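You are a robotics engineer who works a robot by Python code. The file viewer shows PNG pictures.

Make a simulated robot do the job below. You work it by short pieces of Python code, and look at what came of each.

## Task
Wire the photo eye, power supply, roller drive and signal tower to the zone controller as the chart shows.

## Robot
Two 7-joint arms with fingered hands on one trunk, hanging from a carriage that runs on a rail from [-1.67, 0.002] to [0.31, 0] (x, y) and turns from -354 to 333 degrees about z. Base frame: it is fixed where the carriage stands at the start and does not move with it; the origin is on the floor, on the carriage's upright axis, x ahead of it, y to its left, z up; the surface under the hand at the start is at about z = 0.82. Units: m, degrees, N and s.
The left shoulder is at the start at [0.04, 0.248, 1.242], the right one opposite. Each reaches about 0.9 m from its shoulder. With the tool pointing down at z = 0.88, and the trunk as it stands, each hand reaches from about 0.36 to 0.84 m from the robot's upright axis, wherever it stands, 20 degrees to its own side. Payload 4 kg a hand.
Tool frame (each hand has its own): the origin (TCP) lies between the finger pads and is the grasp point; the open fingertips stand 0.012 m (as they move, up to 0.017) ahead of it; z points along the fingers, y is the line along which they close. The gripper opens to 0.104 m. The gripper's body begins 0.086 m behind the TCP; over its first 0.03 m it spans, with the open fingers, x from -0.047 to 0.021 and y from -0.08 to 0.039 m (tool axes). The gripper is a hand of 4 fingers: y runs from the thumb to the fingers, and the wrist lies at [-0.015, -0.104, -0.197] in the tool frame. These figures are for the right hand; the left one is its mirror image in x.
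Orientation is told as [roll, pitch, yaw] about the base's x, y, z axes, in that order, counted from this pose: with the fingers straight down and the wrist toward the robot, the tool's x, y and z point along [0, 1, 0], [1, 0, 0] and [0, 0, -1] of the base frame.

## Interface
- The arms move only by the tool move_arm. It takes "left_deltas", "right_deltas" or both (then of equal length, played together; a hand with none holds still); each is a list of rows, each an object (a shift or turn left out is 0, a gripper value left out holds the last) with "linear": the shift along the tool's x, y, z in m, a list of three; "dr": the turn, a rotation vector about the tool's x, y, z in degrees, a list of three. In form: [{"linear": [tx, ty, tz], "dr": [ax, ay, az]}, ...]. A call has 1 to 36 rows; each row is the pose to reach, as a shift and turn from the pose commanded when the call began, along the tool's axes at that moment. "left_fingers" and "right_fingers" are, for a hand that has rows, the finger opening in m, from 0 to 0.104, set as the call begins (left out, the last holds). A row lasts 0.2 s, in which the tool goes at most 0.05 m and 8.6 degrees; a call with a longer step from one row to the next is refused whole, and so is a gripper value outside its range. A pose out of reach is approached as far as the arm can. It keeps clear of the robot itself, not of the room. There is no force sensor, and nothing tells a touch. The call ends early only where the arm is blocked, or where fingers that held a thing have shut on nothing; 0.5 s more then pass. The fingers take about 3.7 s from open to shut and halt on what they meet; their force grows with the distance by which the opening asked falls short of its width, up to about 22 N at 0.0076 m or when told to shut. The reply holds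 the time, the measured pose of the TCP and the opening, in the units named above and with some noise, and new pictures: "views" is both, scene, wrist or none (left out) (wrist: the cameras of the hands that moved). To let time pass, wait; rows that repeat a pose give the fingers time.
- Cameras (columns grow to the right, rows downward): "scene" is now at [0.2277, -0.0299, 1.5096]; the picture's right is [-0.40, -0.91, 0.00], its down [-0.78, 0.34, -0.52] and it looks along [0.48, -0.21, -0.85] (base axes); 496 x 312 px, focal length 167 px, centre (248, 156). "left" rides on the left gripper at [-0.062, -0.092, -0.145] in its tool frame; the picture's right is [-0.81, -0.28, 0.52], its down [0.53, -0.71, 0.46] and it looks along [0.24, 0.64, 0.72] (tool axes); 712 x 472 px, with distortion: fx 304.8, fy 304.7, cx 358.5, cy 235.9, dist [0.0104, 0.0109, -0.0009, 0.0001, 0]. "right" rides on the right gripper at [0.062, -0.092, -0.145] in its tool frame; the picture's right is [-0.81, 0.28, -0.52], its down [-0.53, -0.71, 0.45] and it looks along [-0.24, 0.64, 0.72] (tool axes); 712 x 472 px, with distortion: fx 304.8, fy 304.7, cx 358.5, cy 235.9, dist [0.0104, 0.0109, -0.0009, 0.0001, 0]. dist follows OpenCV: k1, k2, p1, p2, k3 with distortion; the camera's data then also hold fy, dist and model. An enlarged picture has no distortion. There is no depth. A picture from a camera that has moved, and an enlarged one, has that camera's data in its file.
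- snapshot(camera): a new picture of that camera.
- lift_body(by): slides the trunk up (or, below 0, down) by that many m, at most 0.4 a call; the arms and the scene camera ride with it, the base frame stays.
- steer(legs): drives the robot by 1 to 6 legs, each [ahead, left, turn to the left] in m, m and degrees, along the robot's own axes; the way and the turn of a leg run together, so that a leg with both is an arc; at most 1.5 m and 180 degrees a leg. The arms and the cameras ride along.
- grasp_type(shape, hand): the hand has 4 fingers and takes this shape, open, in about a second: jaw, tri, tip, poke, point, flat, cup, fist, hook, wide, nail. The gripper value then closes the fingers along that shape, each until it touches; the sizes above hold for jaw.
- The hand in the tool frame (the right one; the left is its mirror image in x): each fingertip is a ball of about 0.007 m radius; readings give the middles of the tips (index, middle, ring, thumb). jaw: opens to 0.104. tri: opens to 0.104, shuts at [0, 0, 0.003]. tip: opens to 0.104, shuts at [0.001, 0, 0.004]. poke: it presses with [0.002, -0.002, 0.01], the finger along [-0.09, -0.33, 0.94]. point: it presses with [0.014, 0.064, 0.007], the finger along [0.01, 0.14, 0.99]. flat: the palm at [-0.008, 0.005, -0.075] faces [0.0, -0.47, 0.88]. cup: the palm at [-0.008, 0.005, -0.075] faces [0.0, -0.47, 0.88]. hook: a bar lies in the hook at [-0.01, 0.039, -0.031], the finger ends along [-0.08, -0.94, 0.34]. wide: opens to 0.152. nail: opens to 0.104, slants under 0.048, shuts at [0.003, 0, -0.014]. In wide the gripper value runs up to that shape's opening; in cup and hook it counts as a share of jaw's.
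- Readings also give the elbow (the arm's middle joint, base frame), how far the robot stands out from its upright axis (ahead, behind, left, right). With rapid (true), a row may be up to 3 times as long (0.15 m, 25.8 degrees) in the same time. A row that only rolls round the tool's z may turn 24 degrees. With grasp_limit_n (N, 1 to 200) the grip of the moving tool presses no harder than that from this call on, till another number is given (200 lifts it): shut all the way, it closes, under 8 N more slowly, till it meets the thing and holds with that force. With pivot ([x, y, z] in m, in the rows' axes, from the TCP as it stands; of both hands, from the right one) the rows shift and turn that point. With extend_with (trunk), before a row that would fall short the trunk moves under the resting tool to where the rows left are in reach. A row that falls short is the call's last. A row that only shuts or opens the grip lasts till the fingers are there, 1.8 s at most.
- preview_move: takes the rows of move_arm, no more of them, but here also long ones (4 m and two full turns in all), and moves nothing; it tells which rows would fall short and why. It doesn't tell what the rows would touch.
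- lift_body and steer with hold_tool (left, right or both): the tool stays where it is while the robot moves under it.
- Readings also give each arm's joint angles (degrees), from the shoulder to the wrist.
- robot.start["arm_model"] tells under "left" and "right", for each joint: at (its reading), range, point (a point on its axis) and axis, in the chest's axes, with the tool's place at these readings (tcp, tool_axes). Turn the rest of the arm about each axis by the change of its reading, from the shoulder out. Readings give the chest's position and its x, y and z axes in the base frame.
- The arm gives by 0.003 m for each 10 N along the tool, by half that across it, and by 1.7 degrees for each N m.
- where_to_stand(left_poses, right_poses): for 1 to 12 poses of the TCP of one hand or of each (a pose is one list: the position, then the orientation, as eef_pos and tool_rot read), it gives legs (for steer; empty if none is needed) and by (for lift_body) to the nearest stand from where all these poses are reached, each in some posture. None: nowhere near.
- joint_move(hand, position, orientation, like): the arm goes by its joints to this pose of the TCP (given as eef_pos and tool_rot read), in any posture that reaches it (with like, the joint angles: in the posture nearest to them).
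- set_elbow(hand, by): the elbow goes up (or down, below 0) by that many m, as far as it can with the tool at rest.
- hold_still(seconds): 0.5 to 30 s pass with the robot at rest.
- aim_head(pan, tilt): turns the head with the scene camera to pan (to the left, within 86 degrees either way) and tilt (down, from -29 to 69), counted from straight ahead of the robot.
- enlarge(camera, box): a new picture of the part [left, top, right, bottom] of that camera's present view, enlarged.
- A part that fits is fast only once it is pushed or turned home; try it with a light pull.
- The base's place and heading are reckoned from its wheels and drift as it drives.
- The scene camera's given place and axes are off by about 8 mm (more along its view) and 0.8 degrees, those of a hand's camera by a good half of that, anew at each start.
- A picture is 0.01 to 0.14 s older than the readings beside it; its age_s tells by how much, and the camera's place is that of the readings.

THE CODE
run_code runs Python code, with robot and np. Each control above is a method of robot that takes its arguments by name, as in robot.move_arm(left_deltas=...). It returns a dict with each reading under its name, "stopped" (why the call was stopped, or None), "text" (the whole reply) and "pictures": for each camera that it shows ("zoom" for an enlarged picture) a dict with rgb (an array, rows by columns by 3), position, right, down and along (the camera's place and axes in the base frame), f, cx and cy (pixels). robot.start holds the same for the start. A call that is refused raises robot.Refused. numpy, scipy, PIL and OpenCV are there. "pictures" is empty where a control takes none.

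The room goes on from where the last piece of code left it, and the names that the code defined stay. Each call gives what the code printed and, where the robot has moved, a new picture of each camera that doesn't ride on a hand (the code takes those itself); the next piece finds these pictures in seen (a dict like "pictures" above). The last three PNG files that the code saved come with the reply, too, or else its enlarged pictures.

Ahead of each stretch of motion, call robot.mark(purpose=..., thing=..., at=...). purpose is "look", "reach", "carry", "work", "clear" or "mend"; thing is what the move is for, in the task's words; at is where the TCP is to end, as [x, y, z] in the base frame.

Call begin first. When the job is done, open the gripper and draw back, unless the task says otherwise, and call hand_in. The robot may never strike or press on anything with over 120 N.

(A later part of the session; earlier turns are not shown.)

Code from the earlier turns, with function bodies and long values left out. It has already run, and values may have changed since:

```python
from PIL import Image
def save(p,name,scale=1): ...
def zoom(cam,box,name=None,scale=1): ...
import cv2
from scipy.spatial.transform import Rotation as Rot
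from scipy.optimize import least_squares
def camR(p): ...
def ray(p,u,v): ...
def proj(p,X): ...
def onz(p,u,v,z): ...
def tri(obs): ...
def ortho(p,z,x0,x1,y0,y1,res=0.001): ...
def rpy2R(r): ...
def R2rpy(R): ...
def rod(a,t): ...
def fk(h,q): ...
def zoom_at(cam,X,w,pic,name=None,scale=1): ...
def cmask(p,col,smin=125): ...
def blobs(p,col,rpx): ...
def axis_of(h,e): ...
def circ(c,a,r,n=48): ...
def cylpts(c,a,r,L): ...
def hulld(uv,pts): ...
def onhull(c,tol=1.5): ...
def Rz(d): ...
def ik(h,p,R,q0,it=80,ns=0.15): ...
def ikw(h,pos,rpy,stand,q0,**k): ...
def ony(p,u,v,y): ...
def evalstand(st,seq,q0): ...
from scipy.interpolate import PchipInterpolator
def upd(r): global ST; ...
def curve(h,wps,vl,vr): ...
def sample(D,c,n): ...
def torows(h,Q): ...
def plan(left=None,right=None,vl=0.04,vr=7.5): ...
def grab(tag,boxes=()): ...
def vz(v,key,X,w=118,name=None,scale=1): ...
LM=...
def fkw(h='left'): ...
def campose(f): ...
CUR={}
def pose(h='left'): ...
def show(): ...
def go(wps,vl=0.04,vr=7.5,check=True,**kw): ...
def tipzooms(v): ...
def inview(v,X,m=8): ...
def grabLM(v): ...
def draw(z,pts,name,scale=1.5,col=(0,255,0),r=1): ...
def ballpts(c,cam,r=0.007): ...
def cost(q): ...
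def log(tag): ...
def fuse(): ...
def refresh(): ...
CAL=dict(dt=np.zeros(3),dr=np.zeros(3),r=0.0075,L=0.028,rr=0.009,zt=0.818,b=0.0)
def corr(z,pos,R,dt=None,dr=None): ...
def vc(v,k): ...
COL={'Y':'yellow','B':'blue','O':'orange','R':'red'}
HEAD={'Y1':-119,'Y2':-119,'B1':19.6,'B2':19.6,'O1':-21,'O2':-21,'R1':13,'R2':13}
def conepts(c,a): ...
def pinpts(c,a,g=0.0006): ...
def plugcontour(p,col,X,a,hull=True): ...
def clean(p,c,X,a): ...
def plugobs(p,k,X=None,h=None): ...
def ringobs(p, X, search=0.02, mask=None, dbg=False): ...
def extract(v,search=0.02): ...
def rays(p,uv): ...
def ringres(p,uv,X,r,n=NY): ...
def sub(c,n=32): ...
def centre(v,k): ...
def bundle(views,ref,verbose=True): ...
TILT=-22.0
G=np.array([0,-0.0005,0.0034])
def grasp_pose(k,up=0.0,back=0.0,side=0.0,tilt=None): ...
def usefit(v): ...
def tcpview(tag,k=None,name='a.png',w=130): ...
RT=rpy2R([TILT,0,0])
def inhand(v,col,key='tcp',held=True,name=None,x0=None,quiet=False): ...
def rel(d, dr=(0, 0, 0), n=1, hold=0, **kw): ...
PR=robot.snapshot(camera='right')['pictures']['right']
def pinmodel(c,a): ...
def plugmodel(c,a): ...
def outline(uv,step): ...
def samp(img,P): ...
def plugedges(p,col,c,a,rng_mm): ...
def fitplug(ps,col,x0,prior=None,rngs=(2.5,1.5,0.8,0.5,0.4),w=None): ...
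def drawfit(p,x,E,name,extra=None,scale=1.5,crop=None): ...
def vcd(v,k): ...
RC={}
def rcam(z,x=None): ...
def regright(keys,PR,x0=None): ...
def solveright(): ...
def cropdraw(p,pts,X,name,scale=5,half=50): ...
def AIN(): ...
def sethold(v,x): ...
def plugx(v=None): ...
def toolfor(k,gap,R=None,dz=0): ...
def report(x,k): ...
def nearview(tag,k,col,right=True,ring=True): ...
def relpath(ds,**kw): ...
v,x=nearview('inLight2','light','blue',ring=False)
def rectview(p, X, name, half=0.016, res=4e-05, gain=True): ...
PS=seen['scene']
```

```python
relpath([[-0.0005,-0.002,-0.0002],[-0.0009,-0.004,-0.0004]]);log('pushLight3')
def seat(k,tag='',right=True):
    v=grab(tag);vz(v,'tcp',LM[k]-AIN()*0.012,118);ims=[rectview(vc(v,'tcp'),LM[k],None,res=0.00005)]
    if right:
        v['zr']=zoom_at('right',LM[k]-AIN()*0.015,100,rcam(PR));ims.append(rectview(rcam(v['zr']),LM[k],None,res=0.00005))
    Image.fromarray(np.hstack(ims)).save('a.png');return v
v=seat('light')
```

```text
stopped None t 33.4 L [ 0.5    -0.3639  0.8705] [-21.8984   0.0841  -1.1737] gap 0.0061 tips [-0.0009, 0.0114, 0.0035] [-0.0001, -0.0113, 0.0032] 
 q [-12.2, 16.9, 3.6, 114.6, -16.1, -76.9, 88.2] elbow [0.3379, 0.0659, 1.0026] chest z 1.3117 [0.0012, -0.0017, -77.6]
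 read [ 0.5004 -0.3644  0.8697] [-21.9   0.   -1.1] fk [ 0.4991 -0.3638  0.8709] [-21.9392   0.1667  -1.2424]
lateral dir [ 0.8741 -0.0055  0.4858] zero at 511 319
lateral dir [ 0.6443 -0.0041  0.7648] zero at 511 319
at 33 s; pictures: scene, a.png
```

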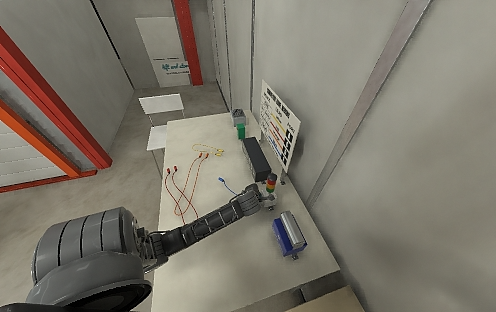

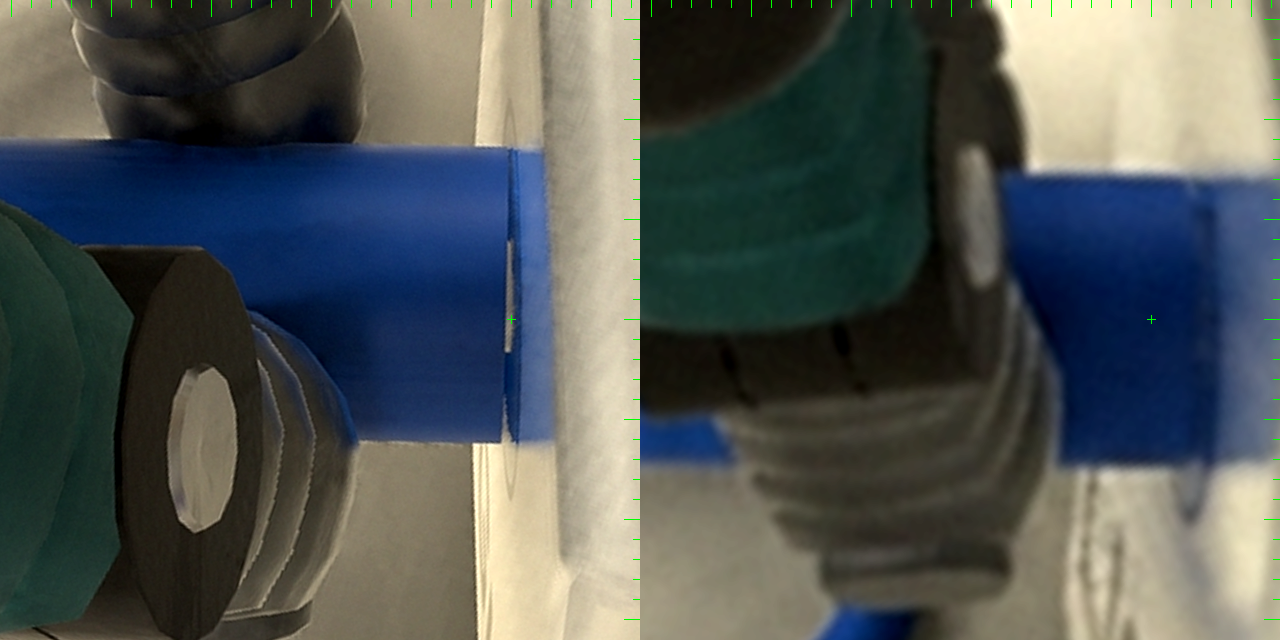

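```python
relpath([[0,-0.0015,0]]);v=seat('light');im1=np.array(Image.open('a.png'))[:,:640]
robot.mark(purpose='work',thing='light pull on the blue plug in the signal tower',at=[0.5,-0.361,0.87])
relpath([[0,0.005,0],[0,0.010,0.0002],[0,0.0135,0.0003]]);log('pullLight');v=seat('light');im2=np.array(Image.open('a.png'))
Image.fromarray(np.hstack([im1,im2])).save('a.png')
```

```text
stopped None t 33.6 L [ 0.5001 -0.3639  0.8701] [-21.8499   0.0586  -1.1524] gap 0.0061 tips [-0.0009, 0.0114, 0.0035] [-0.0001, -0.0113, 0.0032] 
 q [-12.2, 16.9, 3.6, 114.5, -16.2, -76.9, 88.2] elbow [0.3379, 0.0659, 1.0026] chest z 1.3117 [0.0012, -0.0017, -77.6]
lateral dir [ 0.8737 -0.0055  0.4865] zero at 511 319
lateral dir [ 0.6443 -0.0041  0.7648] zero at 511 319
stopped None t 34.5 L [ 0.4984 -0.3608  0.8707] [-22.4251   0.1276  -1.5345] gap 0.0061 tips [-0.0014, 0.0104, 0.0036] [-0.0041, -0.0108, 0.0033] 
 q [-13.8, 16.9, 4.2, 115.6, -15.9, -75.9, 88.2] elbow [0.338, 0.0757, 1.0005] chest z 1.3116 [0.0012, -0.0017, -77.7]
 read [ 0.498 -0.361  0.871] [-22.4   0.1  -1.5] fk [ 0.4985 -0.361   0.8705] [-22.4037   0.0949  -1.5965]
lateral dir [ 0.8712 -0.0055  0.491 ] zero at 511 319
lateral dir [ 0.6443 -0.0041  0.7648] zero at 511 319
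at 35 s; pictures: scene, a.png
```

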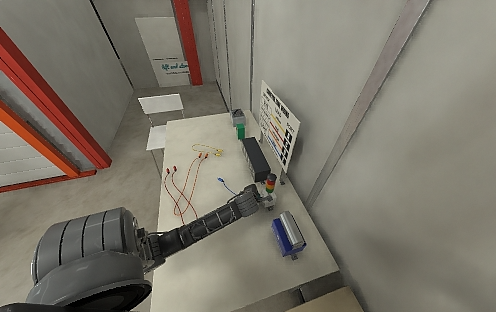

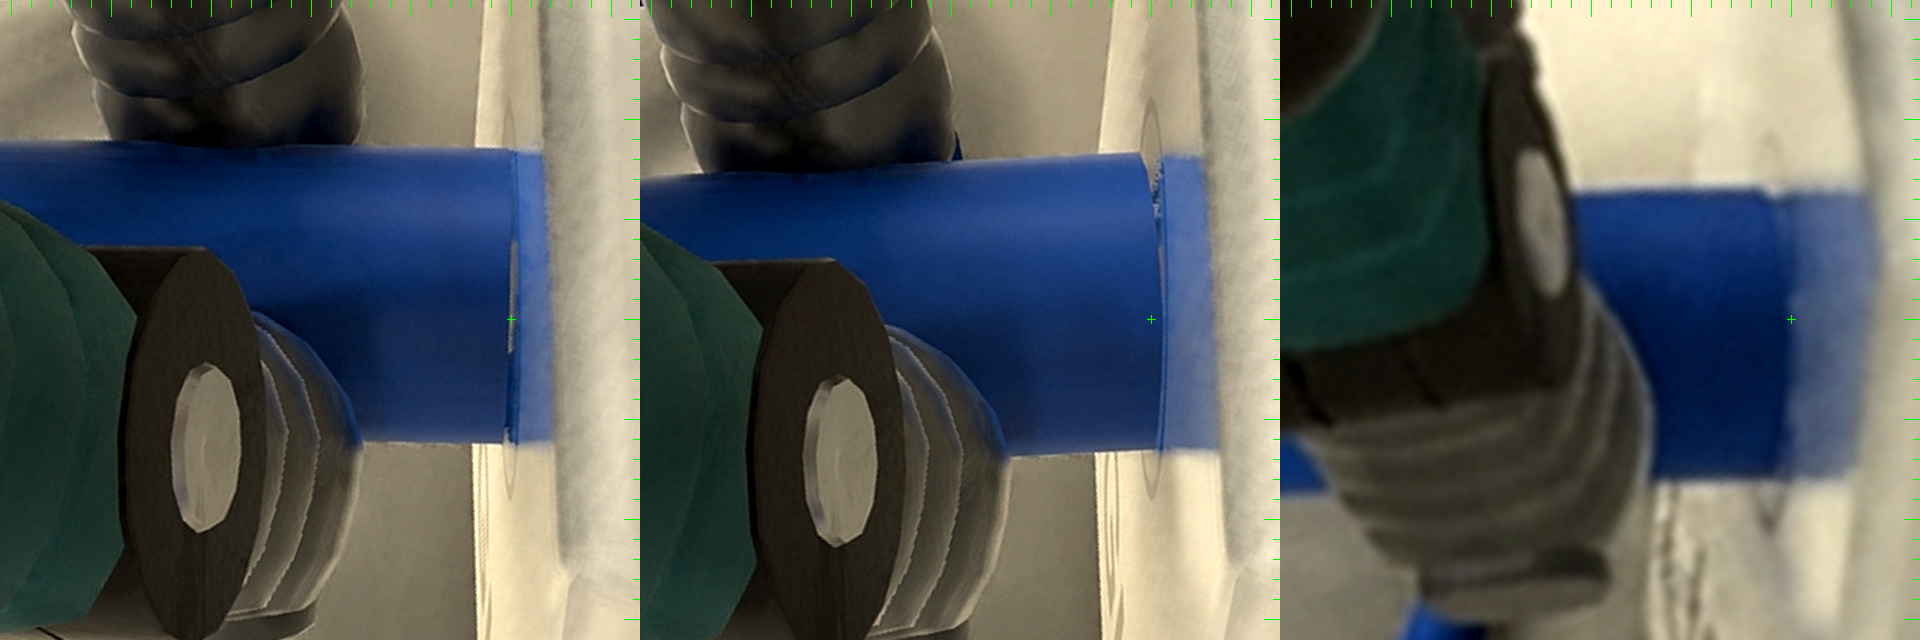

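```python
def plugfit_table(p,k,X=None,h=None):
    X=np.array(LM[k] if X is None else X,float);h=HEAD[k] if h is None else h;zc_=CAL['zt']+CAL['r'];X[2]=zc_
    c=plugobs(p,k,X,h)
    if c is None: return None
    X=onz(p,*c.mean(0),zc_)
    r=least_squares(lambda x:hulld(proj(p,cylpts(np.r_[x[:2],zc_],axis_of(x[2]*1000,0),CAL['r'],CAL['L'])),c)-x[3]*1000,np.r_[X[:2],h/1000,0],x_scale=0.001,loss='soft_l1')
    return np.r_[r.x[:2],zc_],r.x[2]*1000,r.fun.std()
SCX={'x':np.zeros(6)}
def scam(z,x=None):
    x=SCX['x'] if x is None else x;C0=camR(z);C=C0@Rot.from_rotvec(x[3:]).as_matrix()
    return {**z,'position':np.array(z['position'])+C0@x[:3],'right':C[:,0],'down':C[:,1],'along':C[:,2]}
PS=robot.snapshot(camera='scene')['pictures']['scene']
zs=zoom_at('scene',[0.8,-0.12,0.82],100,PS)
draw(zs,np.array([LM[k] for k in HEAD]),'a.png',2,r=2)
```

```text
at 35 s; pictures: a.png
```

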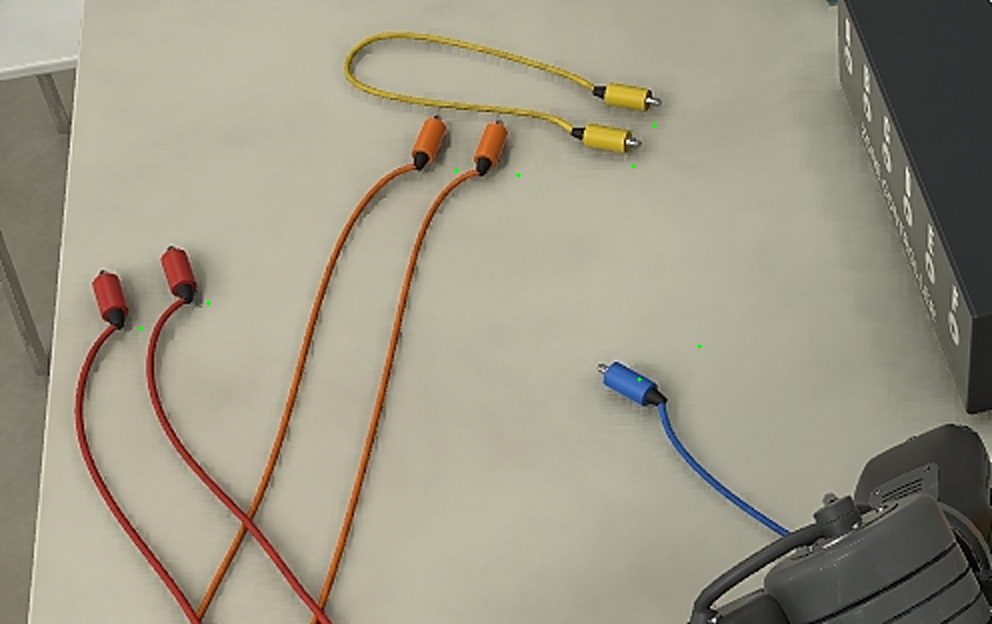

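```python
SOB=[(LM[k].copy(),zs,np.array(uv)/2) for k,uv in (('Y1',(626,97.5)),('Y2',(605,138)),('O1',(429,139)),('O2',(491,143.5)),('R1',(110,294)),('R2',(178,270)),('A',(848.5,59)),('B',(868,109)),('C',(888,160)),('D',(909,214)),('E',(931,270)),('F',(953,329)))]
f=lambda x:np.concatenate([(proj(scam(z,x),X)[0]-m)/0.6 for X,z,m in SOB]+[x/np.array([.008,.008,.015]+[.015]*3)])
SCX['x']=least_squares(f,SCX['x'],x_scale=0.001).x;print(SCX['x'],f(SCX['x']).round(1))
X=onz(scam(zs),630/2,384/2,0.8274)
z=zoom_at('scene',X,82,scam(PS));o=plugfit_table(scam(z),'B1',X,55);print(o)
HEAD['B1b']=o[1];LM['B1b']=o[0]
w=grasp_pose('B1b');print(w)
for st in ((0,-77.8,1.311),(0,-77.8,1.25),(0,-60,1.311),(0.1,-60,1.311),(-0.05,-90,1.311),(0.3,-77.8,1.311)):
  for seed in ([35,18,38,45,-46,-105,152],[80,40,-110,90,96,-103,-120],[35,18,38,45,134,105,-28],[-20,100,0,80,-100,80,30]):
    o=[ikw('left',*grasp_pose('B1b',u),st,seed) for u in (0,0.04)]
    print(st,[(q.round(0),round(e,4),round(mg),P[3].round(2)) for q,e,mg,P in o])
```

```text
[-0.0027  0.0044 -0.003  -0.0123  0.0186 -0.0091] [ 1.5 -1.1  1.6 -0.6 -0.2  0.3 -0.3  1.  -0.6  0.2  0.  -0.1  0.1  1.7 -0.6 -0.4 -0.9 -0.9 -0.9 -1.3 -0.5 -0.4  0.9  1.6 -0.3  0.5 -0.2 -0.8  1.2 -0.6]
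(array([ 0.6928, -0.2013,  0.8273]), np.float64(41.651665279264996), np.float64(0.2668015330533382))
(array([ 0.69  , -0.2031,  0.8317]), array([-22.    ,   0.    , 131.6517]))
(0, -77.8, 1.311) [(array([ 55.,   9.,  89.,  48., -94., -96., 159.]), np.float64(0.0), 13, array([ 0.38, -0.22,  1.13])), (array([ 59.,   5.,  90.,  57., -99., -97., 153.]), np.float64(0.0), 18, array([ 0.37, -0.24,  1.15]))]
(0, -77.8, 1.311) [(array([  55.,   59.,  -90.,   49.,   91.,  -98., -154.]), np.float64(0.0), 17, array([ 0.54, -0.09,  1.2 ])), (array([  61.,   65.,  -93.,   57.,   92., -101., -151.]), np.float64(0.0), 14, array([ 0.56, -0.07,  1.23]))]
(0, -77.8, 1.311) [(array([ 60.,   9.,  99.,  48.,  75.,  92., -21.]), np.float64(0.0), 23, array([ 0.39, -0.23,  1.15])), (array([ 66.,   6., 101.,  57.,  69.,  91., -25.]), np.float64(0.0), 24, array([ 0.37, -0.26,  1.17]))]
(0, -77.8, 1.311) [(array([-66., 136.,   2.,  59., -32.,  74.,  16.]), np.float64(0.2034), 0, array([ 0.52, -0.16,  1.38])), (array([-66., 135.,   3.,  62., -36.,  77.,  17.]), np.float64(0.1421), 0, array([ 0.52, -0.15,  1.38]))]
(0, -77.8, 1.25) [(array([  61.,    4.,   90.,   60., -101.,  -97.,  151.]), np.float64(0.0), 18, array([ 0.36, -0.25,  1.1 ])), (array([  65.,    2.,   90.,   66., -106.,  -98.,  147.]), np.float64(0.0), 17, array([ 0.36, -0.26,  1.12]))]
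(0, -77.8, 1.25) [(array([  64.,   67.,  -94.,   60.,   92., -103., -150.]), np.float64(0.0), 12, array([ 0.56, -0.06,  1.18])), (array([  70.,   71.,  -97.,   66.,   93., -106., -149.]), np.float64(0.0), 9, array([ 0.57, -0.05,  1.2 ]))]
(0, -77.8, 1.25) [(array([ 69.,   5., 102.,  60.,  66.,  91., -27.]), np.float64(0.0), 24, array([ 0.37, -0.26,  1.13])), (array([ 74.,   3., 103.,  66.,  61.,  91., -30.]), np.float64(0.0), 24, array([ 0.36, -0.28,  1.16]))]
(0, -77.8, 1.25) [(array([-66., 134.,   3.,  63., -38.,  78.,  18.]), np.float64(0.1081), 0, array([ 0.53, -0.15,  1.31])), (array([-66., 131.,   4.,  66., -43.,  82.,  21.]), np.float64(0.0379), 0, array([ 0.53, -0.14,  1.31]))]
(0, -60, 1.311) [(array([  57.,    7.,   55.,   19.,  -68., -104.,  171.]), np.float64(0.0679), 1, array([ 0.47, -0.1 ,  1.19])), (array([  64.,   10.,   68.,   12.,  -84., -105.,  172.]), np.float64(0.0316), 0, array([ 0.45, -0.12,  1.18]))]
(0, -60, 1.311) [(array([  64.,   26.,  -91.,   21.,   79., -103., -164.]), np.float64(0.0186), 8, array([ 0.44, -0.12,  1.17])), (array([  66.,   21.,  -90.,   10.,   76., -105., -171.]), np.float64(0.0015), 1, array([ 0.45, -0.12,  1.19]))]
(0, -60, 1.311) [(array([ 59.,   6.,  66.,  19., 100., 102.,  -4.]), np.float64(0.0184), 13, array([ 0.47, -0.1 ,  1.18])), (array([ 65.,  10.,  79.,  10.,  85., 104.,  -1.]), np.float64(0.0015), 8, array([ 0.45, -0.12,  1.19]))]
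(0, -60, 1.311) [(array([-66., 147.,  16.,  48., -37.,  82.,  17.]), np.float64(0.2943), 0, array([ 0.51, -0.06,  1.4 ])), (array([-66., 147.,  17.,  49., -39.,  85.,  17.]), np.float64(0.2489), 0, array([ 0.51, -0.06,  1.4 ]))]
(0.1, -60, 1.311) [(array([  55.,  -17.,   76.,   51.,  -93., -100.,  167.]), np.float64(0.0), 5, array([ 0.41, -0.17,  1.13])), (array([  57.,  -21.,   75.,   59.,  -95., -103.,  162.]), np.float64(0.0), 2, array([ 0.39, -0.19,  1.15]))]
(0.1, -60, 1.311) [(array([  66.,   35., -100.,   52.,   91., -101., -143.]), np.float64(0.0), 14, array([ 0.6 , -0.05,  1.19])), (array([  71.,   39., -103.,   59.,   94., -103., -140.]), np.float64(0.0), 12, array([ 0.62, -0.04,  1.22]))]
(0.1, -60, 1.311) [(array([ 60., -18.,  88.,  51.,  77.,  96., -13.]), np.float64(0.0), 5, array([ 0.41, -0.19,  1.15])), (array([ 65., -22.,  90.,  59.,  72.,  96., -17.]), np.float64(0.0), 1, array([ 0.4 , -0.2 ,  1.18]))]
(0.1, -60, 1.311) [(array([-66., 147.,  20.,  66., -42.,  76.,  31.]), np.float64(0.23), 0, array([ 0.61, -0.06,  1.4 ])), (array([-66., 147.,  21.,  68., -43.,  80.,  32.]), np.float64(0.1808), 0, array([ 0.61, -0.06,  1.4 ]))]
(-0.05, -90, 1.311) [(array([ 48.,  28.,  95.,  42., -89., -96., 156.]), np.float64(0.0), 16, array([ 0.38, -0.24,  1.12])), (array([ 53.,  25.,  96.,  52., -95., -96., 150.]), np.float64(0.0), 19, array([ 0.36, -0.26,  1.14]))]
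(-0.05, -90, 1.311) [(array([  38.,   71.,  -78.,   42.,   95.,  -94., -164.]), np.float64(0.0), 8, array([ 0.5 , -0.13,  1.21])), (array([  43.,   78.,  -81.,   52.,   96.,  -96., -161.]), np.float64(0.0), 11, array([ 0.51, -0.11,  1.24]))]
(-0.05, -90, 1.311) [(array([ 52.,  28., 102.,  42.,  82.,  92., -24.]), np.float64(0.0), 23, array([ 0.38, -0.25,  1.14])), (array([ 59.,  26., 104.,  52.,  74.,  91., -29.]), np.float64(0.0), 24, array([ 0.36, -0.28,  1.16]))]
(-0.05, -90, 1.311) [(array([-66., 118.,   0.,  53., -33.,  75.,   8.]), np.float64(0.2035), 0, array([ 0.48, -0.19,  1.35])), (array([ 32.,  77., -67.,  52., -88.,  98.,  19.]), np.float64(0.0), 17, array([ 0.51, -0.1 ,  1.23]))]
(0.3, -77.8, 1.311) [(array([  15.,  -23.,   42.,  101.,  -64., -115.,  167.]), np.float64(0.1297), 0, array([ 0.47, -0.11,  1.02])), (array([  18.,  -23.,   42.,  107.,  -73., -115.,  159.]), np.float64(0.1741), 0, array([ 0.47, -0.12,  1.03]))]
(0.3, -77.8, 1.311) [(array([  53.,   60.,  -92.,   99.,   94.,  -90., -104.]), np.float64(0.0), 25, array([ 0.84, -0.08,  1.2 ])), (array([  58.,   63.,  -93.,  105.,   97.,  -93., -102.]), np.float64(0.0), 22, array([ 0.85, -0.07,  1.22]))]
(0.3, -77.8, 1.311) [(array([ 15., -23.,  42., 101., 116., 115., -13.]), np.float64(0.1284), 0, array([ 0.47, -0.11,  1.02])), (array([ 18., -23.,  42., 107., 107., 115., -20.]), np.float64(0.1736), 0, array([ 0.47, -0.12,  1.03]))]
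(0.3, -77.8, 1.311) [(array([-66., 147.,  14., 101., -39.,  54.,  56.]), np.float64(0.114), 0, array([ 0.77, -0.21,  1.4 ])), (array([-66., 146.,  15., 105., -42.,  57.,  59.]), np.float64(0.0562), 0, array([ 0.78, -0.21,  1.4 ]))]
at 35 s; pictures: 221_zoom.png
```

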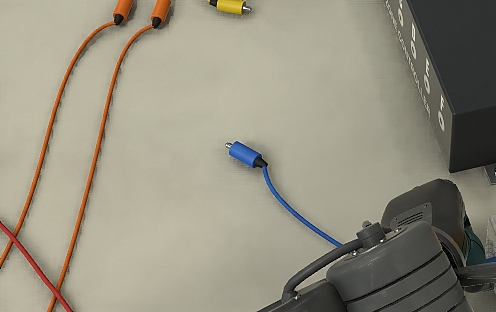

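```python
def grasp_pose(k,up=0.0,back=0.0,side=0.0,tilt=None):
    a=axis_of(HEAD[k],0);rpy=np.array([TILT if tilt is None else tilt,0,HEAD[k]+90]);R=rpy2R(rpy)
    P=np.array([LM[k][0],LM[k][1],0.8280+up])-a*(0.002+back)+R[:,1]*side
    return P-R@G,rpy
robot.mark(purpose='clear',thing='blue plug in the signal tower',at=[0.5,-0.335,0.92])
relpath([[0,0,0]],left_fingers=0.025)
p,r=pose()
wps=[(p+[0,0.02,0.04],r),([0.58,-0.24,0.93],[-22,0,45]),([0.655,-0.21,0.90],[-22,0,95]),grasp_pose('B1b',0.035,0.024)]
rows=plan(left=wps);print(len(rows['left_deltas']),robot.preview_move(**rows)['text'])
v=seat('light')
```

```text
stopped None t 35.9 L [ 0.4991 -0.3581  0.8704] [-22.268    0.1796  -1.4893] gap 0.0272 tips [0.0006, 0.021, 0.004] [0.0003, -0.0219, 0.0029] 
 q [-14.0, 16.9, 4.3, 115.9, -15.8, -76.1, 88.2] elbow [0.3349, 0.0775, 1.0027] chest z 1.3123 [0.0012, -0.0017, -77.6]
21 every row is in reach
left fingertips at the last pose, as now bent (base frame): [[0.659, -0.202, 0.864], [0.654, -0.239, 0.912], [0.642, -0.253, 0.91], [0.686, -0.233, 0.865]]
lateral dir [ 0.8727 -0.0055  0.4882] zero at 511 319
lateral dir [ 0.6443 -0.0041  0.7648] zero at 511 319
at 36 s; pictures: scene, a.png
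```

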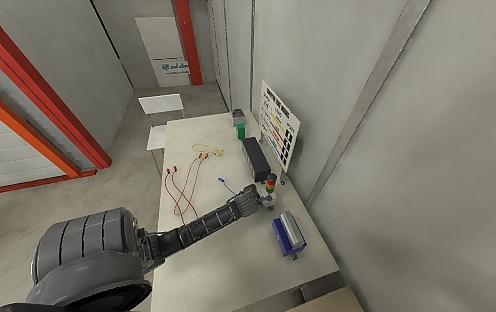

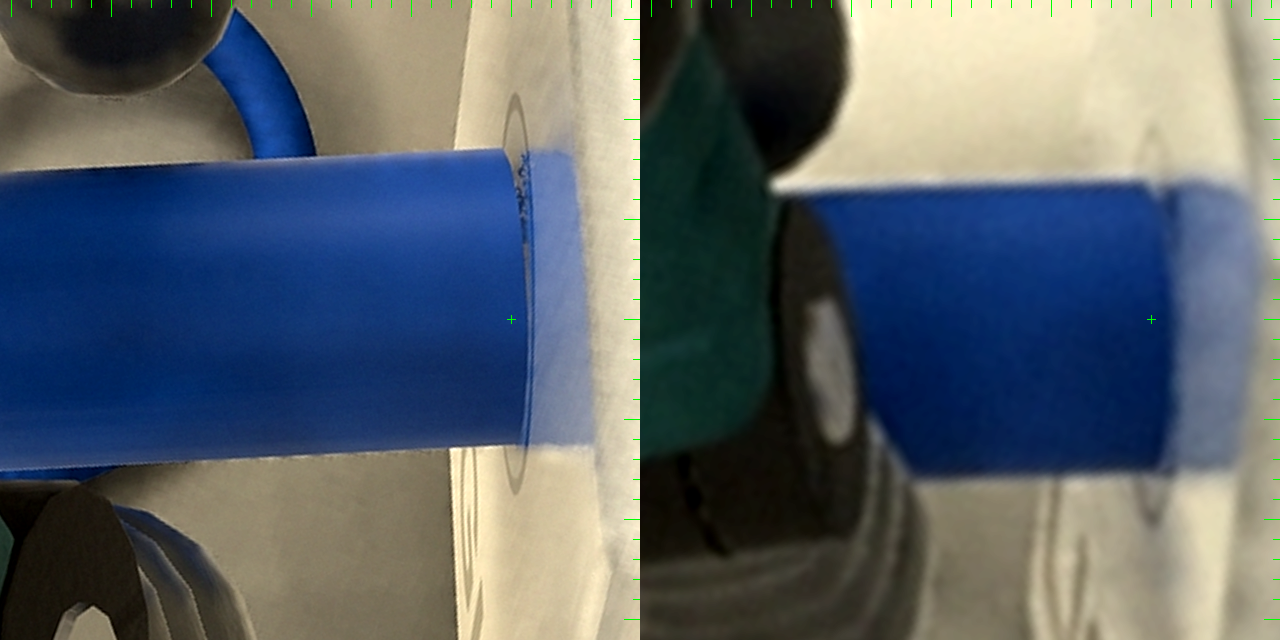

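```python
robot.mark(purpose='reach',thing='blue lead, second plug',at=grasp_pose('B1b')[0].round(3).tolist())
go(wps,check=False);log('preB1')
def preview_plug(k):
    v=grab('pre'+k);vz(v,k,LM[k],130);p=vc(v,k)
    o=plugfit_table(p,k);print('mask fit',o)
    zc_=CAL['zt']+CAL['r'];x,sd,E=fitplug([p],COL[k[0]],np.r_[o[0],o[1]/1000,0],prior=lambda x:np.r_[(x[2]-zc_)/0.0001,x[4]/0.0002],rngs=(1.5,0.8,0.5))
    print('edge fit',x*[1,1,1,1000,1000],'was',LM[k],HEAD[k]);LM[k]=x[:3].copy();HEAD[k]=x[3]*1000
    drawfit(p,x,E[0],'b.png',scale=1);save(v['full'],'a.png');return v
v=preview_plug('B1b')
```

```text
stopped None t 40.5 L [ 0.6713 -0.2186  0.8678] [-22.3267   0.3371 131.805 ] gap 0.0272 tips [0.0006, 0.021, 0.004] [0.0003, -0.0219, 0.0029] 
 q [41.4, 7.4, 59.1, 58.2, -65.3, -114.2, 157.9] elbow [0.3622, -0.1876, 1.0847] chest z 1.3119 [0.0012, -0.0017, -77.6]
 read [ 0.6711 -0.2182  0.8674] [-22.3   0.4 131.8] fk [ 0.6725 -0.2187  0.8686] [-22.3527   0.2741 131.7668]
mask fit (array([ 0.6937, -0.2024,  0.8273]), np.float64(41.809916407177084), np.float64(0.355865343896302))
edge fit [ 0.6937 -0.2025  0.8273 41.8438 -0.0018] was [ 0.6928 -0.2013  0.8273] 41.651665279264996
at 41 s; pictures: scene, b.png, a.png
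```

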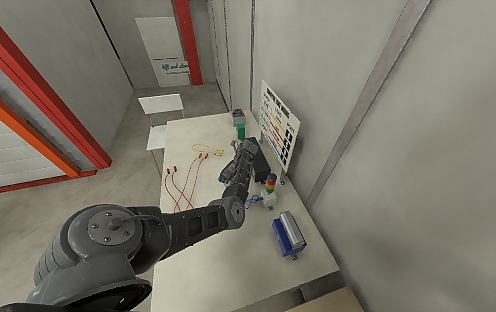

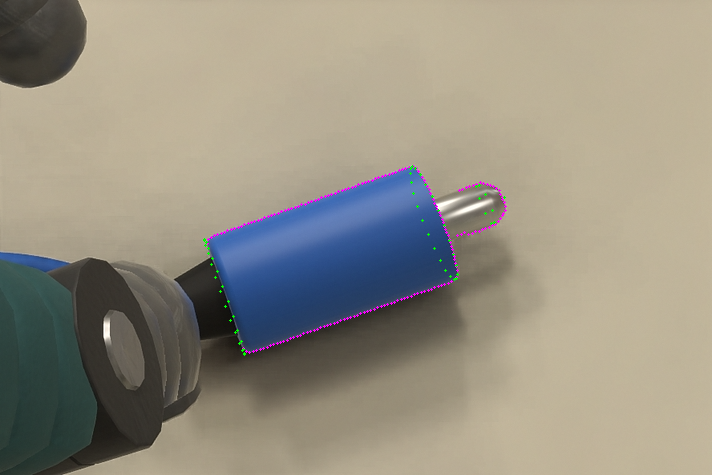

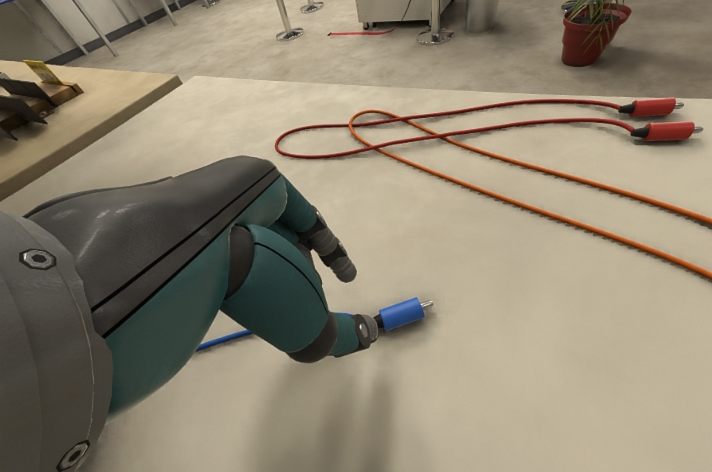

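```python
CMD={'p':(np.array(wps[-1][0])+pose()[0])/2,'r':(np.array(wps[-1][1])+pose()[1])/2}
_pose=pose
def cpose(h): return (CMD['p'].copy(),CMD['r'].copy()) if h=='left' else _pose(h)
def curve(h,wps,vl,vr):
    p,r=cpose(h);W=np.array([np.r_[p,r]]+[np.r_[w[0],w[1]] for w in wps],float)
    seg=np.maximum(np.linalg.norm(np.diff(W[:,:3],axis=0),axis=1)/vl,np.linalg.norm(np.diff(W[:,3:],axis=0),axis=1)/vr)+1e-6
    s=np.r_[0,np.cumsum(seg)];D=PchipInterpolator(s,W)(np.linspace(0,s[-1],600))
    slow=np.clip((D[1:,2]-0.825)/0.05,0.0,1)*(vl-min(vl,0.008))+min(vl,0.008)   # slower next to the table
    c=np.r_[0,np.cumsum(np.maximum(np.linalg.norm(np.diff(D[:,:3],axis=0),axis=1)/slow,np.linalg.norm(np.diff(D[:,3:],axis=0),axis=1)/vr)+1e-9)]
    return D,c
def torows(h,Q):
    p,r=cpose(h);R=rpy2R(r)
    return [{'linear':(R.T@(q[:3]-p)).tolist(),'dr':Rot.from_matrix(R.T@rpy2R(q[3:])).as_rotvec(degrees=True).tolist()} for q in Q]
def go(wps,vl=0.04,vr=7.5,check=True,gain=0.35,**kw):
    rows=plan(left=wps,vl=vl,vr=vr)
    if check:
        pv=robot.preview_move(**rows)
        if 'every row is in reach' not in pv['text']:
            print(len(rows['left_deltas']),pv['text']);raise RuntimeError('not in reach')
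    r=upd(robot.move_arm(**rows,**kw));refresh();show()
    CMD['p']=np.array(wps[-1][0],float);CMD['r']=np.array(wps[-1][1],float);e=pose()[0]-CMD['p'];er=pose()[1]-CMD['r'];print(' landed off by',(e*1000).round(1),er.round(2))
    if r['stopped'] or np.linalg.norm(e)>0.006:
        print(r['text']);CMD['p'],CMD['r']=pose();raise RuntimeError('move fell short')
    CMD['p']+=gain*e;CMD['r']+=gain*er
    return r
def relpath(ds,**kw):
    R=rpy2R(CMD['r']);rows=[{'linear':(R.T@np.array(d,float)).tolist(),'dr':[0,0,0]} for d in ds]
    r=upd(robot.move_arm(left_deltas=rows,**kw));refresh();show();CMD['p']=CMD['p']+np.array(ds[-1],float);print(' give',((pose()[0]-CMD['p'])*1000).round(1))
    if r['stopped']: print(r['text']);raise RuntimeError('stopped')
    return r
def descend(k):
    go([grasp_pose(k,0.014,0.003),grasp_pose(k)],vl=0.016,gain=0)
    v=tcpview('at'+k,k);inhand(v,COL[k[0]],held=False);return v
v=descend('B1b')
d=(v['ih'][:3]-RT@G)*1000
assert abs(d[0]+0.55*(d[2]+2.5))<1.8
relpath([[0,0,0]],left_fingers=0.0)
v=tcpview('closedB1',name='b.png');inhand(v,'blue',held=False)
```

```text
stopped None t 41.8 L [ 0.6901 -0.204   0.8319] [-22.085   -0.0916 131.826 ] gap 0.0273 tips [0.0006, 0.021, 0.004] [0.0003, -0.0219, 0.0029] 
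 q [42.8, 11.7, 64.6, 48.2, -66.9, -107.7, 160.9] elbow [0.3872, -0.1867, 1.092] chest z 1.3122 [0.0012, -0.0017, -77.6]
 landed off by [-0.9  0.3  0.8] [-0.09 -0.09 -0.02]
plug vs pinch (mm) side,along,up [ 0.2   2.33 -3.25] yaw -0.43 pitch 0.29 n 656 / 708 rms 0.56
stopped None t 43.5 L [ 0.6904 -0.2036  0.8321] [-22.1062  -0.0685 131.8478] gap 0.0089 tips [-0.0024, 0.0125, 0.004] [-0.0006, -0.0111, 0.0031] 
 q [42.8, 11.7, 64.6, 48.3, -66.9, -107.7, 160.9] elbow [0.3872, -0.1867, 1.092] chest z 1.3121 [0.0012, -0.0017, -77.6]
 give [-0.5  0.7  1. ]
plug vs pinch (mm) side,along,up [ 2.5   1.54 -4.12] yaw -2.99 pitch 4.35 n 264 / 331 rms 0.55
at 44 s; pictures: scene, a.png, b.png
```

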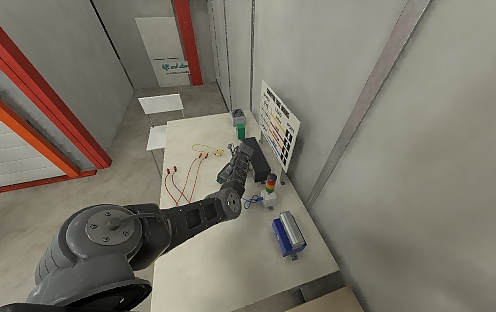

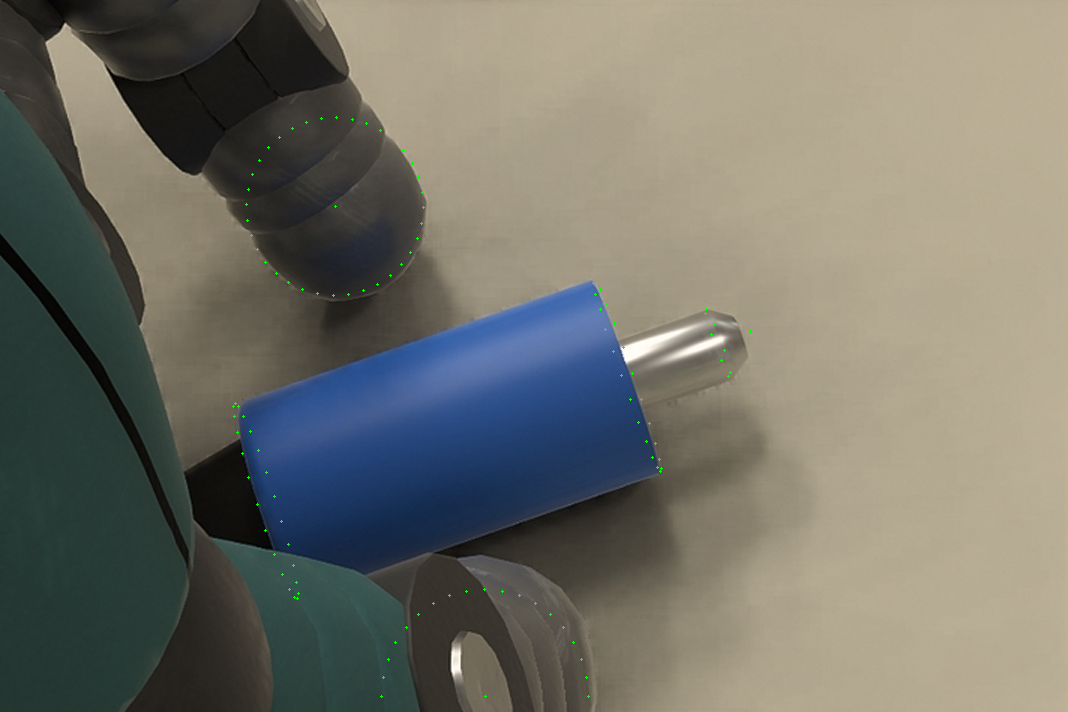

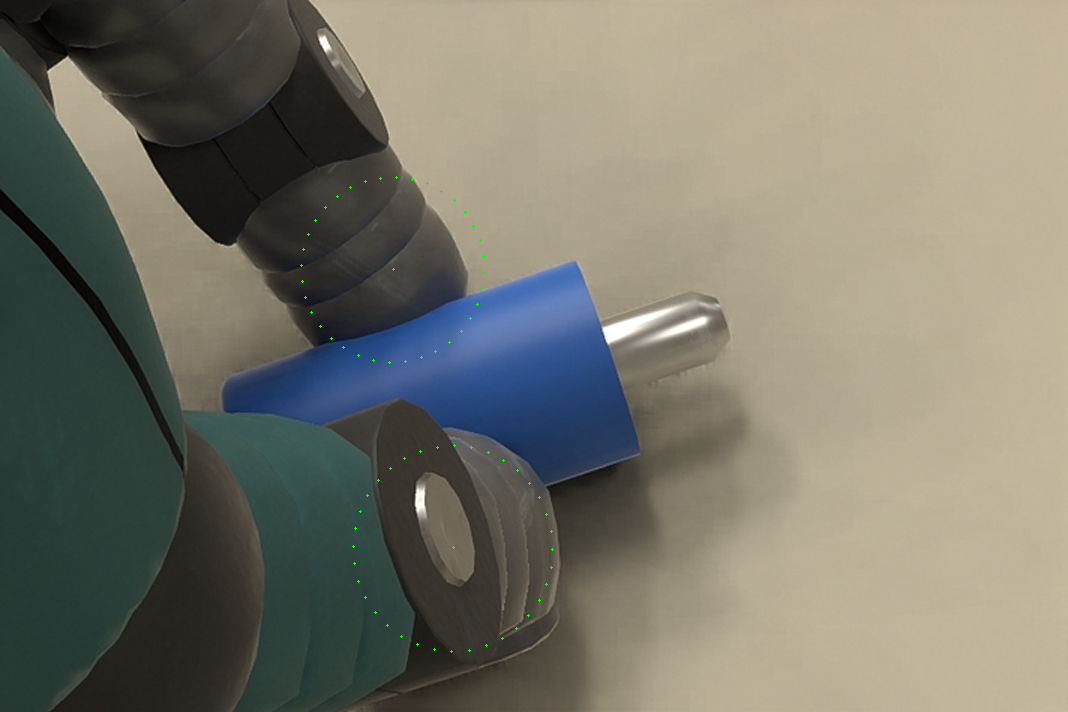

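```python
def nominal(): CUR['c']=RT.T@(RT@G+np.array([0.0006,-0.0025,-0.002]));CUR['a']=RT.T@np.array([0,-1.,0])
nominal();w=toolfor('E',0.012,RT);print(w)
robot.mark(purpose='carry',thing='blue plug to port E of the zone controller',at=w[0].round(3).tolist())
p,r=cpose('left')
go([(p+[0,0,0.02],r+[0,0,-8]),([0.70,-0.245,0.874],[-22,0,50]),w])
RC['cur']=True
def rcam(z,x=None):
    x=RC['x'] if x is None else x;C=Rot.from_rotvec(x[3:]).as_matrix()@RC['R']
    return {**z,'position':RC['p']+x[:3],'right':C[:,0],'down':C[:,1],'along':C[:,2]}
v,x=nearview('nearE','E','blue');save(v['full'],'c.png')
```

```text
(array([ 0.6999, -0.3408,  0.8698]), array([-22.    ,   0.    ,  -0.3635]))
stopped stopped in row 6 (left hand): the held thing left the tool; the commanded pose is now the measured one t 45.1 L [ 0.6924 -0.2121  0.8675] [-21.7152  -0.1457  94.7977] gap 0.0 tips [-0.0004, 0.0054, 0.0039] [-0.0003, -0.0047, 0.0028] 
 q [29.3, -1.2, 52.7, 78.5, -66.2, -97.9, 123.4] elbow [0.3044, -0.1568, 1.0369] chest z 1.3121 [0.0012, -0.0017, -77.6]
 landed off by [ -7.5 128.7  -2.3] [ 0.28 -0.15 95.16]
time_s: 45.1
left_eef_pos: [0.693, -0.2118, 0.8673]
left_tool_rot: [-21.8, -0.1, 94.8]
left_finger_gap: 0.0
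left_shape: tip
left_fingertips: [[-0.0004, 0.0054, 0.0039], [0.0092, -0.0041, -0.0473], [0.0253, -0.0073, -0.0548], [-0.0003, -0.0047, 0.0028]]
left_joint angles: [29.3, -1.2, 52.7, 78.5, -66.2, -97.9, 123.4]
left_elbow: [0.3044, -0.1568, 1.0369]
right_eef_pos: [-0.0515, -0.3566, 1.2425]
right_tool_rot: [-0.8, 1.1, -14.0]
right_finger_gap: 0.1037
right_shape: jaw
right_fingertips: [[0.0057, 0.0577, 0.0029], [-0.0108, 0.0598, 0.0038], [-0.0278, 0.0589, 0.0004], [-0.0007, -0.059, 0.0017]]
right_joint angles: [-5.4, 130.5, 28.2, 138.8, 139.9, -36.9, -14.8]
right_elbow: [-0.4561, -0.189, 1.5323]
left joints allow a turn about the tool's z of: [290.0, -80.0]
trunk travel left (down, up): [-0.433, 0.33]
robot x, y, heading: [0.0012, -0.0017, -77.6]
stands out: [0.511, 0.094, 0.645, 0.564]
chest position: [0.001, 0.0, 1.3121]
chest axes: [[0.2108, -0.9775, -0.0002], [0.9775, 0.2108, -0.0002], [0.0002, -0.0001, 1.0]]
head pan, tilt: [62.0, 45.0]
stopped in row 6 (left hand): the held thing left the tool; the commanded pose is now the measured one
Traceback (most recent call last):
  File "code50", line 6, in <module>
    go([(p+[0,0,0.02],r+[0,0,-8]),([0.70,-0.245,0.874],[-22,0,50]),w])
    ~~^^^^^^^^^^^^^^^^^^^^^^^^^^^^^^^^^^^^^^^^^^^^^^^^^^^^^^^^^^^^^^^^
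  File "code49", line 24, in go
    print(r['text']);CMD['p'],CMD['r']=pose();raise RuntimeError('move fell short')
                                              ^^^^^^^^^^^^^^^^^^^^^^^^^^^^^^^^^^^^^
RuntimeError: move fell short
at 45 s; pictures: scene
```

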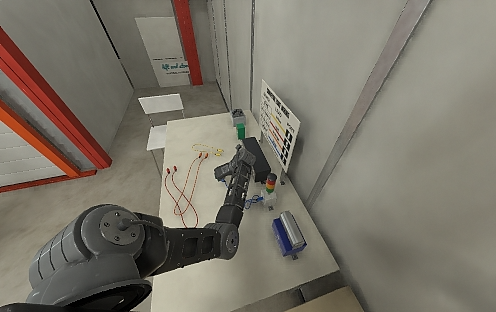

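```python
v=grab('lost');save(v['full'],'a.png')
vz(v,'B1b',LM['B1b'],200);draw(vc(v,'B1b'),plugmodel(LM['B1b'],axis_of(HEAD['B1b'],0)),'b.png')
zoom_at('right',[0.6,-0.27,0.83],200,rcam(PR),'c.png',1.4)
```

```text
at 45 s; pictures: a.png, b.png, c.png
```

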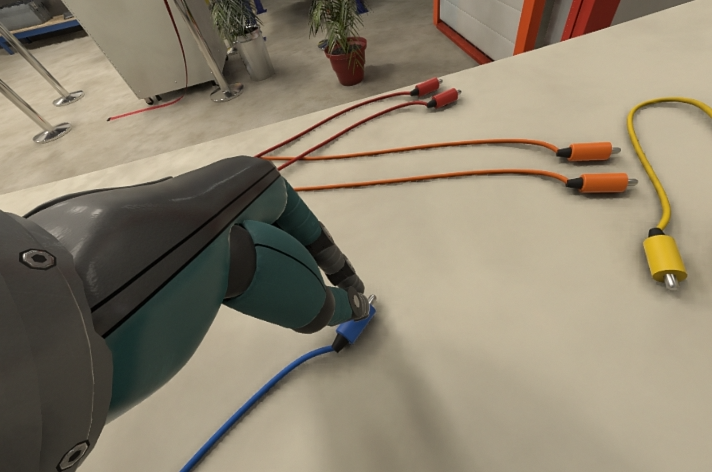

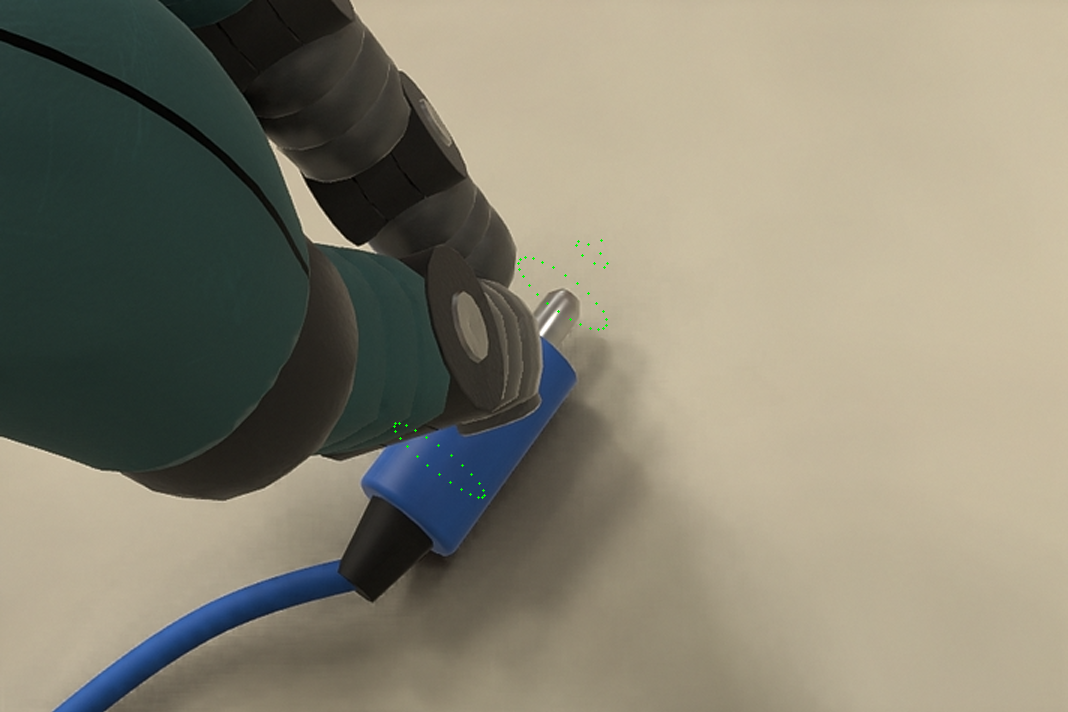

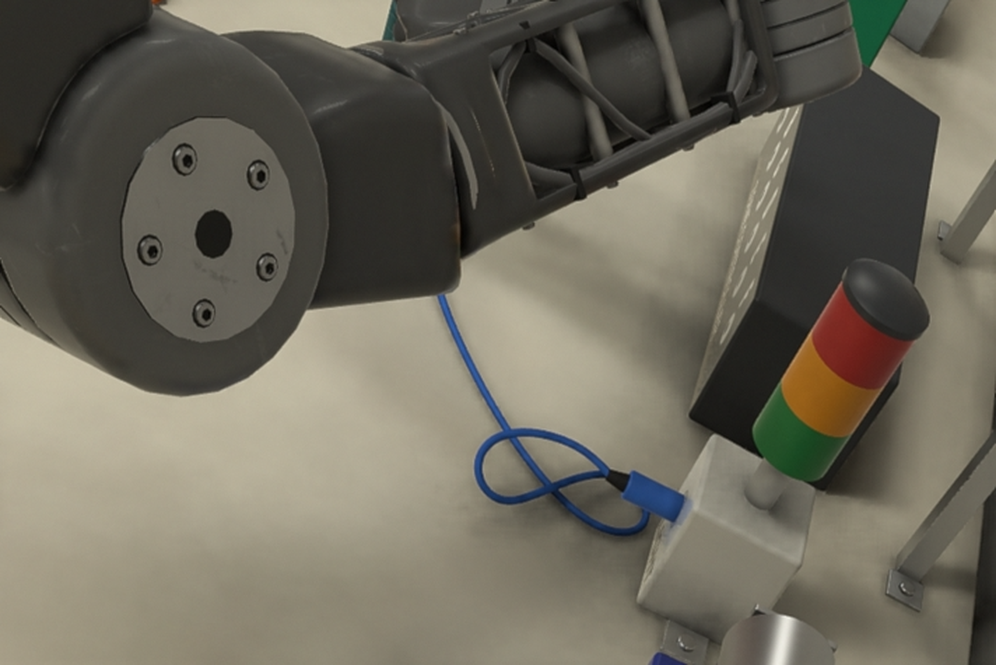

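```python
MISHAP=['second blue plug slipped out of the pinch in the first centimetres of the lift and lay on the table again']
vz(v,'B1b',LM['B1b']-axis_of(42,0)*0.007,130);p=vc(v,'B1b');zc_=CAL['zt']+CAL['r']
x,sd,E=fitplug([p],'blue',np.r_[LM['B1b']-axis_of(42,0)*0.007,0.044,0],prior=lambda x:np.r_[(x[2]-zc_)/0.0001,x[4]/0.0002]);print(x,sd);drawfit(p,x,E[0],'c.png',scale=1)
assert np.linalg.norm(x[:3]-LM['B1b'])<0.012 and len(E[0][0][0])>40
LM['B1b']=x[:3].copy();HEAD['B1b']=x[3]*1000
robot.mark(purpose='mend',thing='blue lead, second plug (slipped)',at=grasp_pose('B1b')[0].round(3).tolist())
go([grasp_pose('B1b',0.022,0.002),grasp_pose('B1b',-0.001)],vl=0.016,gain=0,left_fingers=0.025)
v=tcpview('atB1c','B1b');inhand(v,'blue',held=False)
```

```text
[ 0.6879 -0.2092  0.8273  0.0417 -0.    ] [0.1146 0.1296 0.0999 0.4842 0.1994]
stopped None t 47.1 L [ 0.6864 -0.2102  0.8324] [-21.9413   0.1515 131.7574] gap 0.0256 tips [-0.0001, 0.0188, 0.0045] [0.0002, -0.0203, 0.0033] 
 q [43.0, 11.1, 64.3, 48.3, -66.7, -107.9, 161.4] elbow [0.3824, -0.1856, 1.0932] chest z 1.3122 [0.0012, -0.0017, -77.6]
 landed off by [1.3 0.9 2.2] [0.06 0.15 0.1 ]
plug vs pinch (mm) side,along,up [ 0.86  1.06 -3.86] yaw -1.79 pitch 3.39 n 641 / 704 rms 0.61
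at 47 s; pictures: scene, c.png, a.png
```

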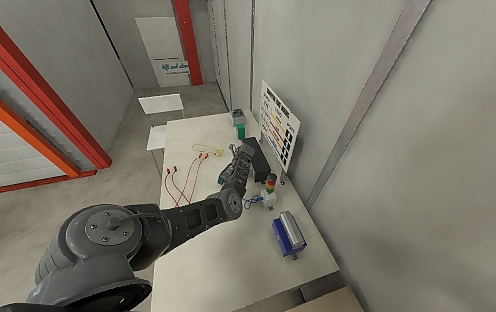

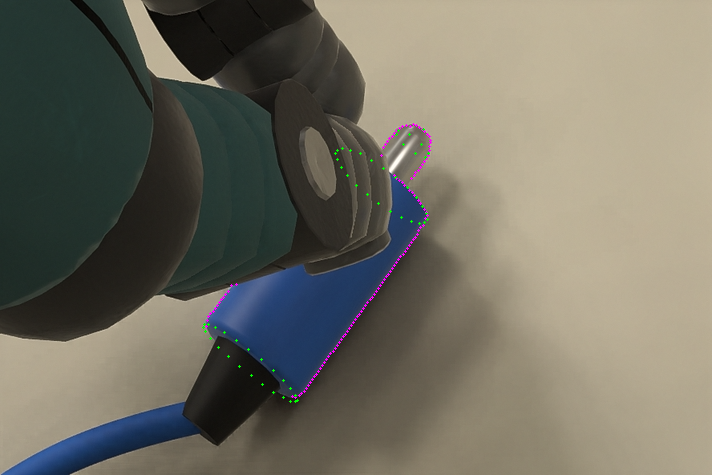

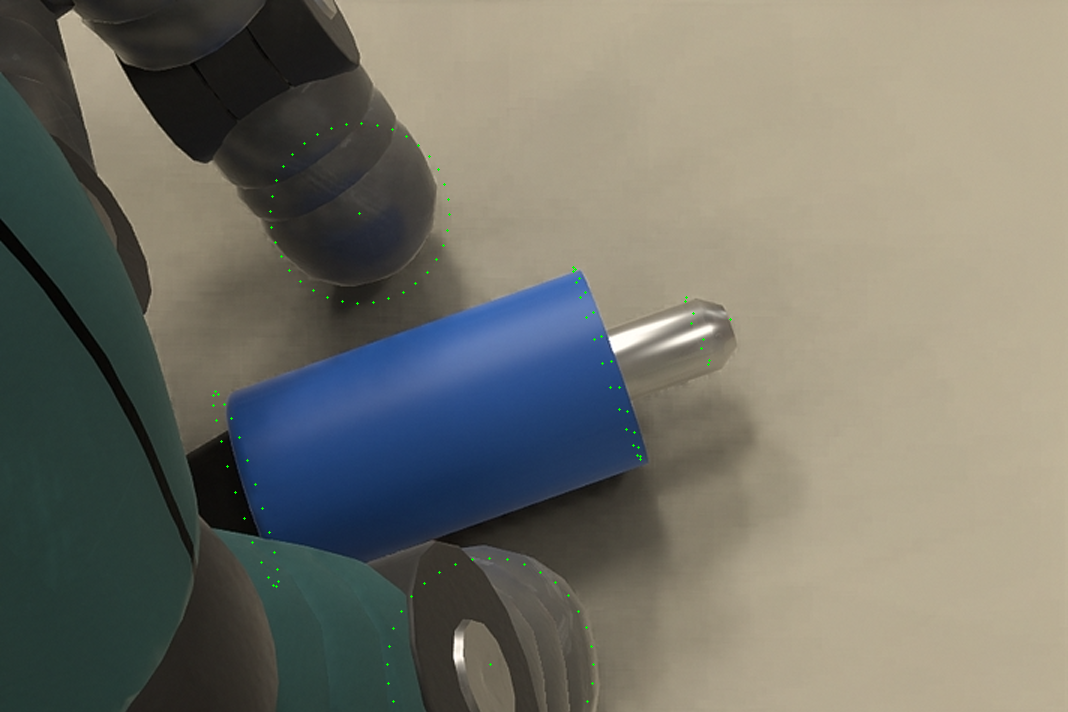

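```python
relpath([[0,0,-0.0015],[0,0,-0.0015]],left_fingers=0.0,grasp_limit_n=7)
def gripview(tag,col,name='a.png'):
    v=grab(tag);R=rpy2R(v['rot']);vz(v,'tcp',v['pos']+R@np.array([-0.004,-0.001,0.005]),130);p=corr(v['z']['tcp'],np.zeros(3),RT)
    c0=RT@G+np.array([0.0005,-0.002,-0.002])
    x,sd,E=fitplug([p],col,np.r_[c0,-0.09,0],prior=lambda x:np.r_[(x[0]-c0[0])/0.0005]);v['ih']=x
    print(' plug vs pinch side,along,up',((x[:3]-RT@G)*1000*[1,-1,1]).round(2),'yaw',round(x[3]*1000+90,1),'pitch',round(x[4]*1000,1),'edges',len(E[0][0][0]),len(E[0][0][1]))
    CUR['c']=RT.T@x[:3];CUR['a']=RT.T@axis_of(x[3]*1000,x[4]*1000)
    drawfit(p,x,E[0],name);return v
v=gripview('closedB1c','blue')
```

```text
stopped None t 48.0 L [ 0.6864 -0.2108  0.8324] [-21.9583   0.2101 131.7683] gap 0.0127 tips [-0.0003, 0.0129, 0.0037] [-0.0006, -0.0134, 0.0034] 
 q [43.1, 11.1, 64.3, 48.2, -66.7, -107.9, 161.6] elbow [0.3824, -0.1856, 1.0932] chest z 1.3121 [0.0012, -0.0017, -77.6]
 give [1.3 0.2 3.7]
 plug vs pinch side,along,up [ 0.49  1.13 -0.41] yaw -0.5 pitch 0.7 edges 108 34
at 48 s; pictures: scene, a.png
```

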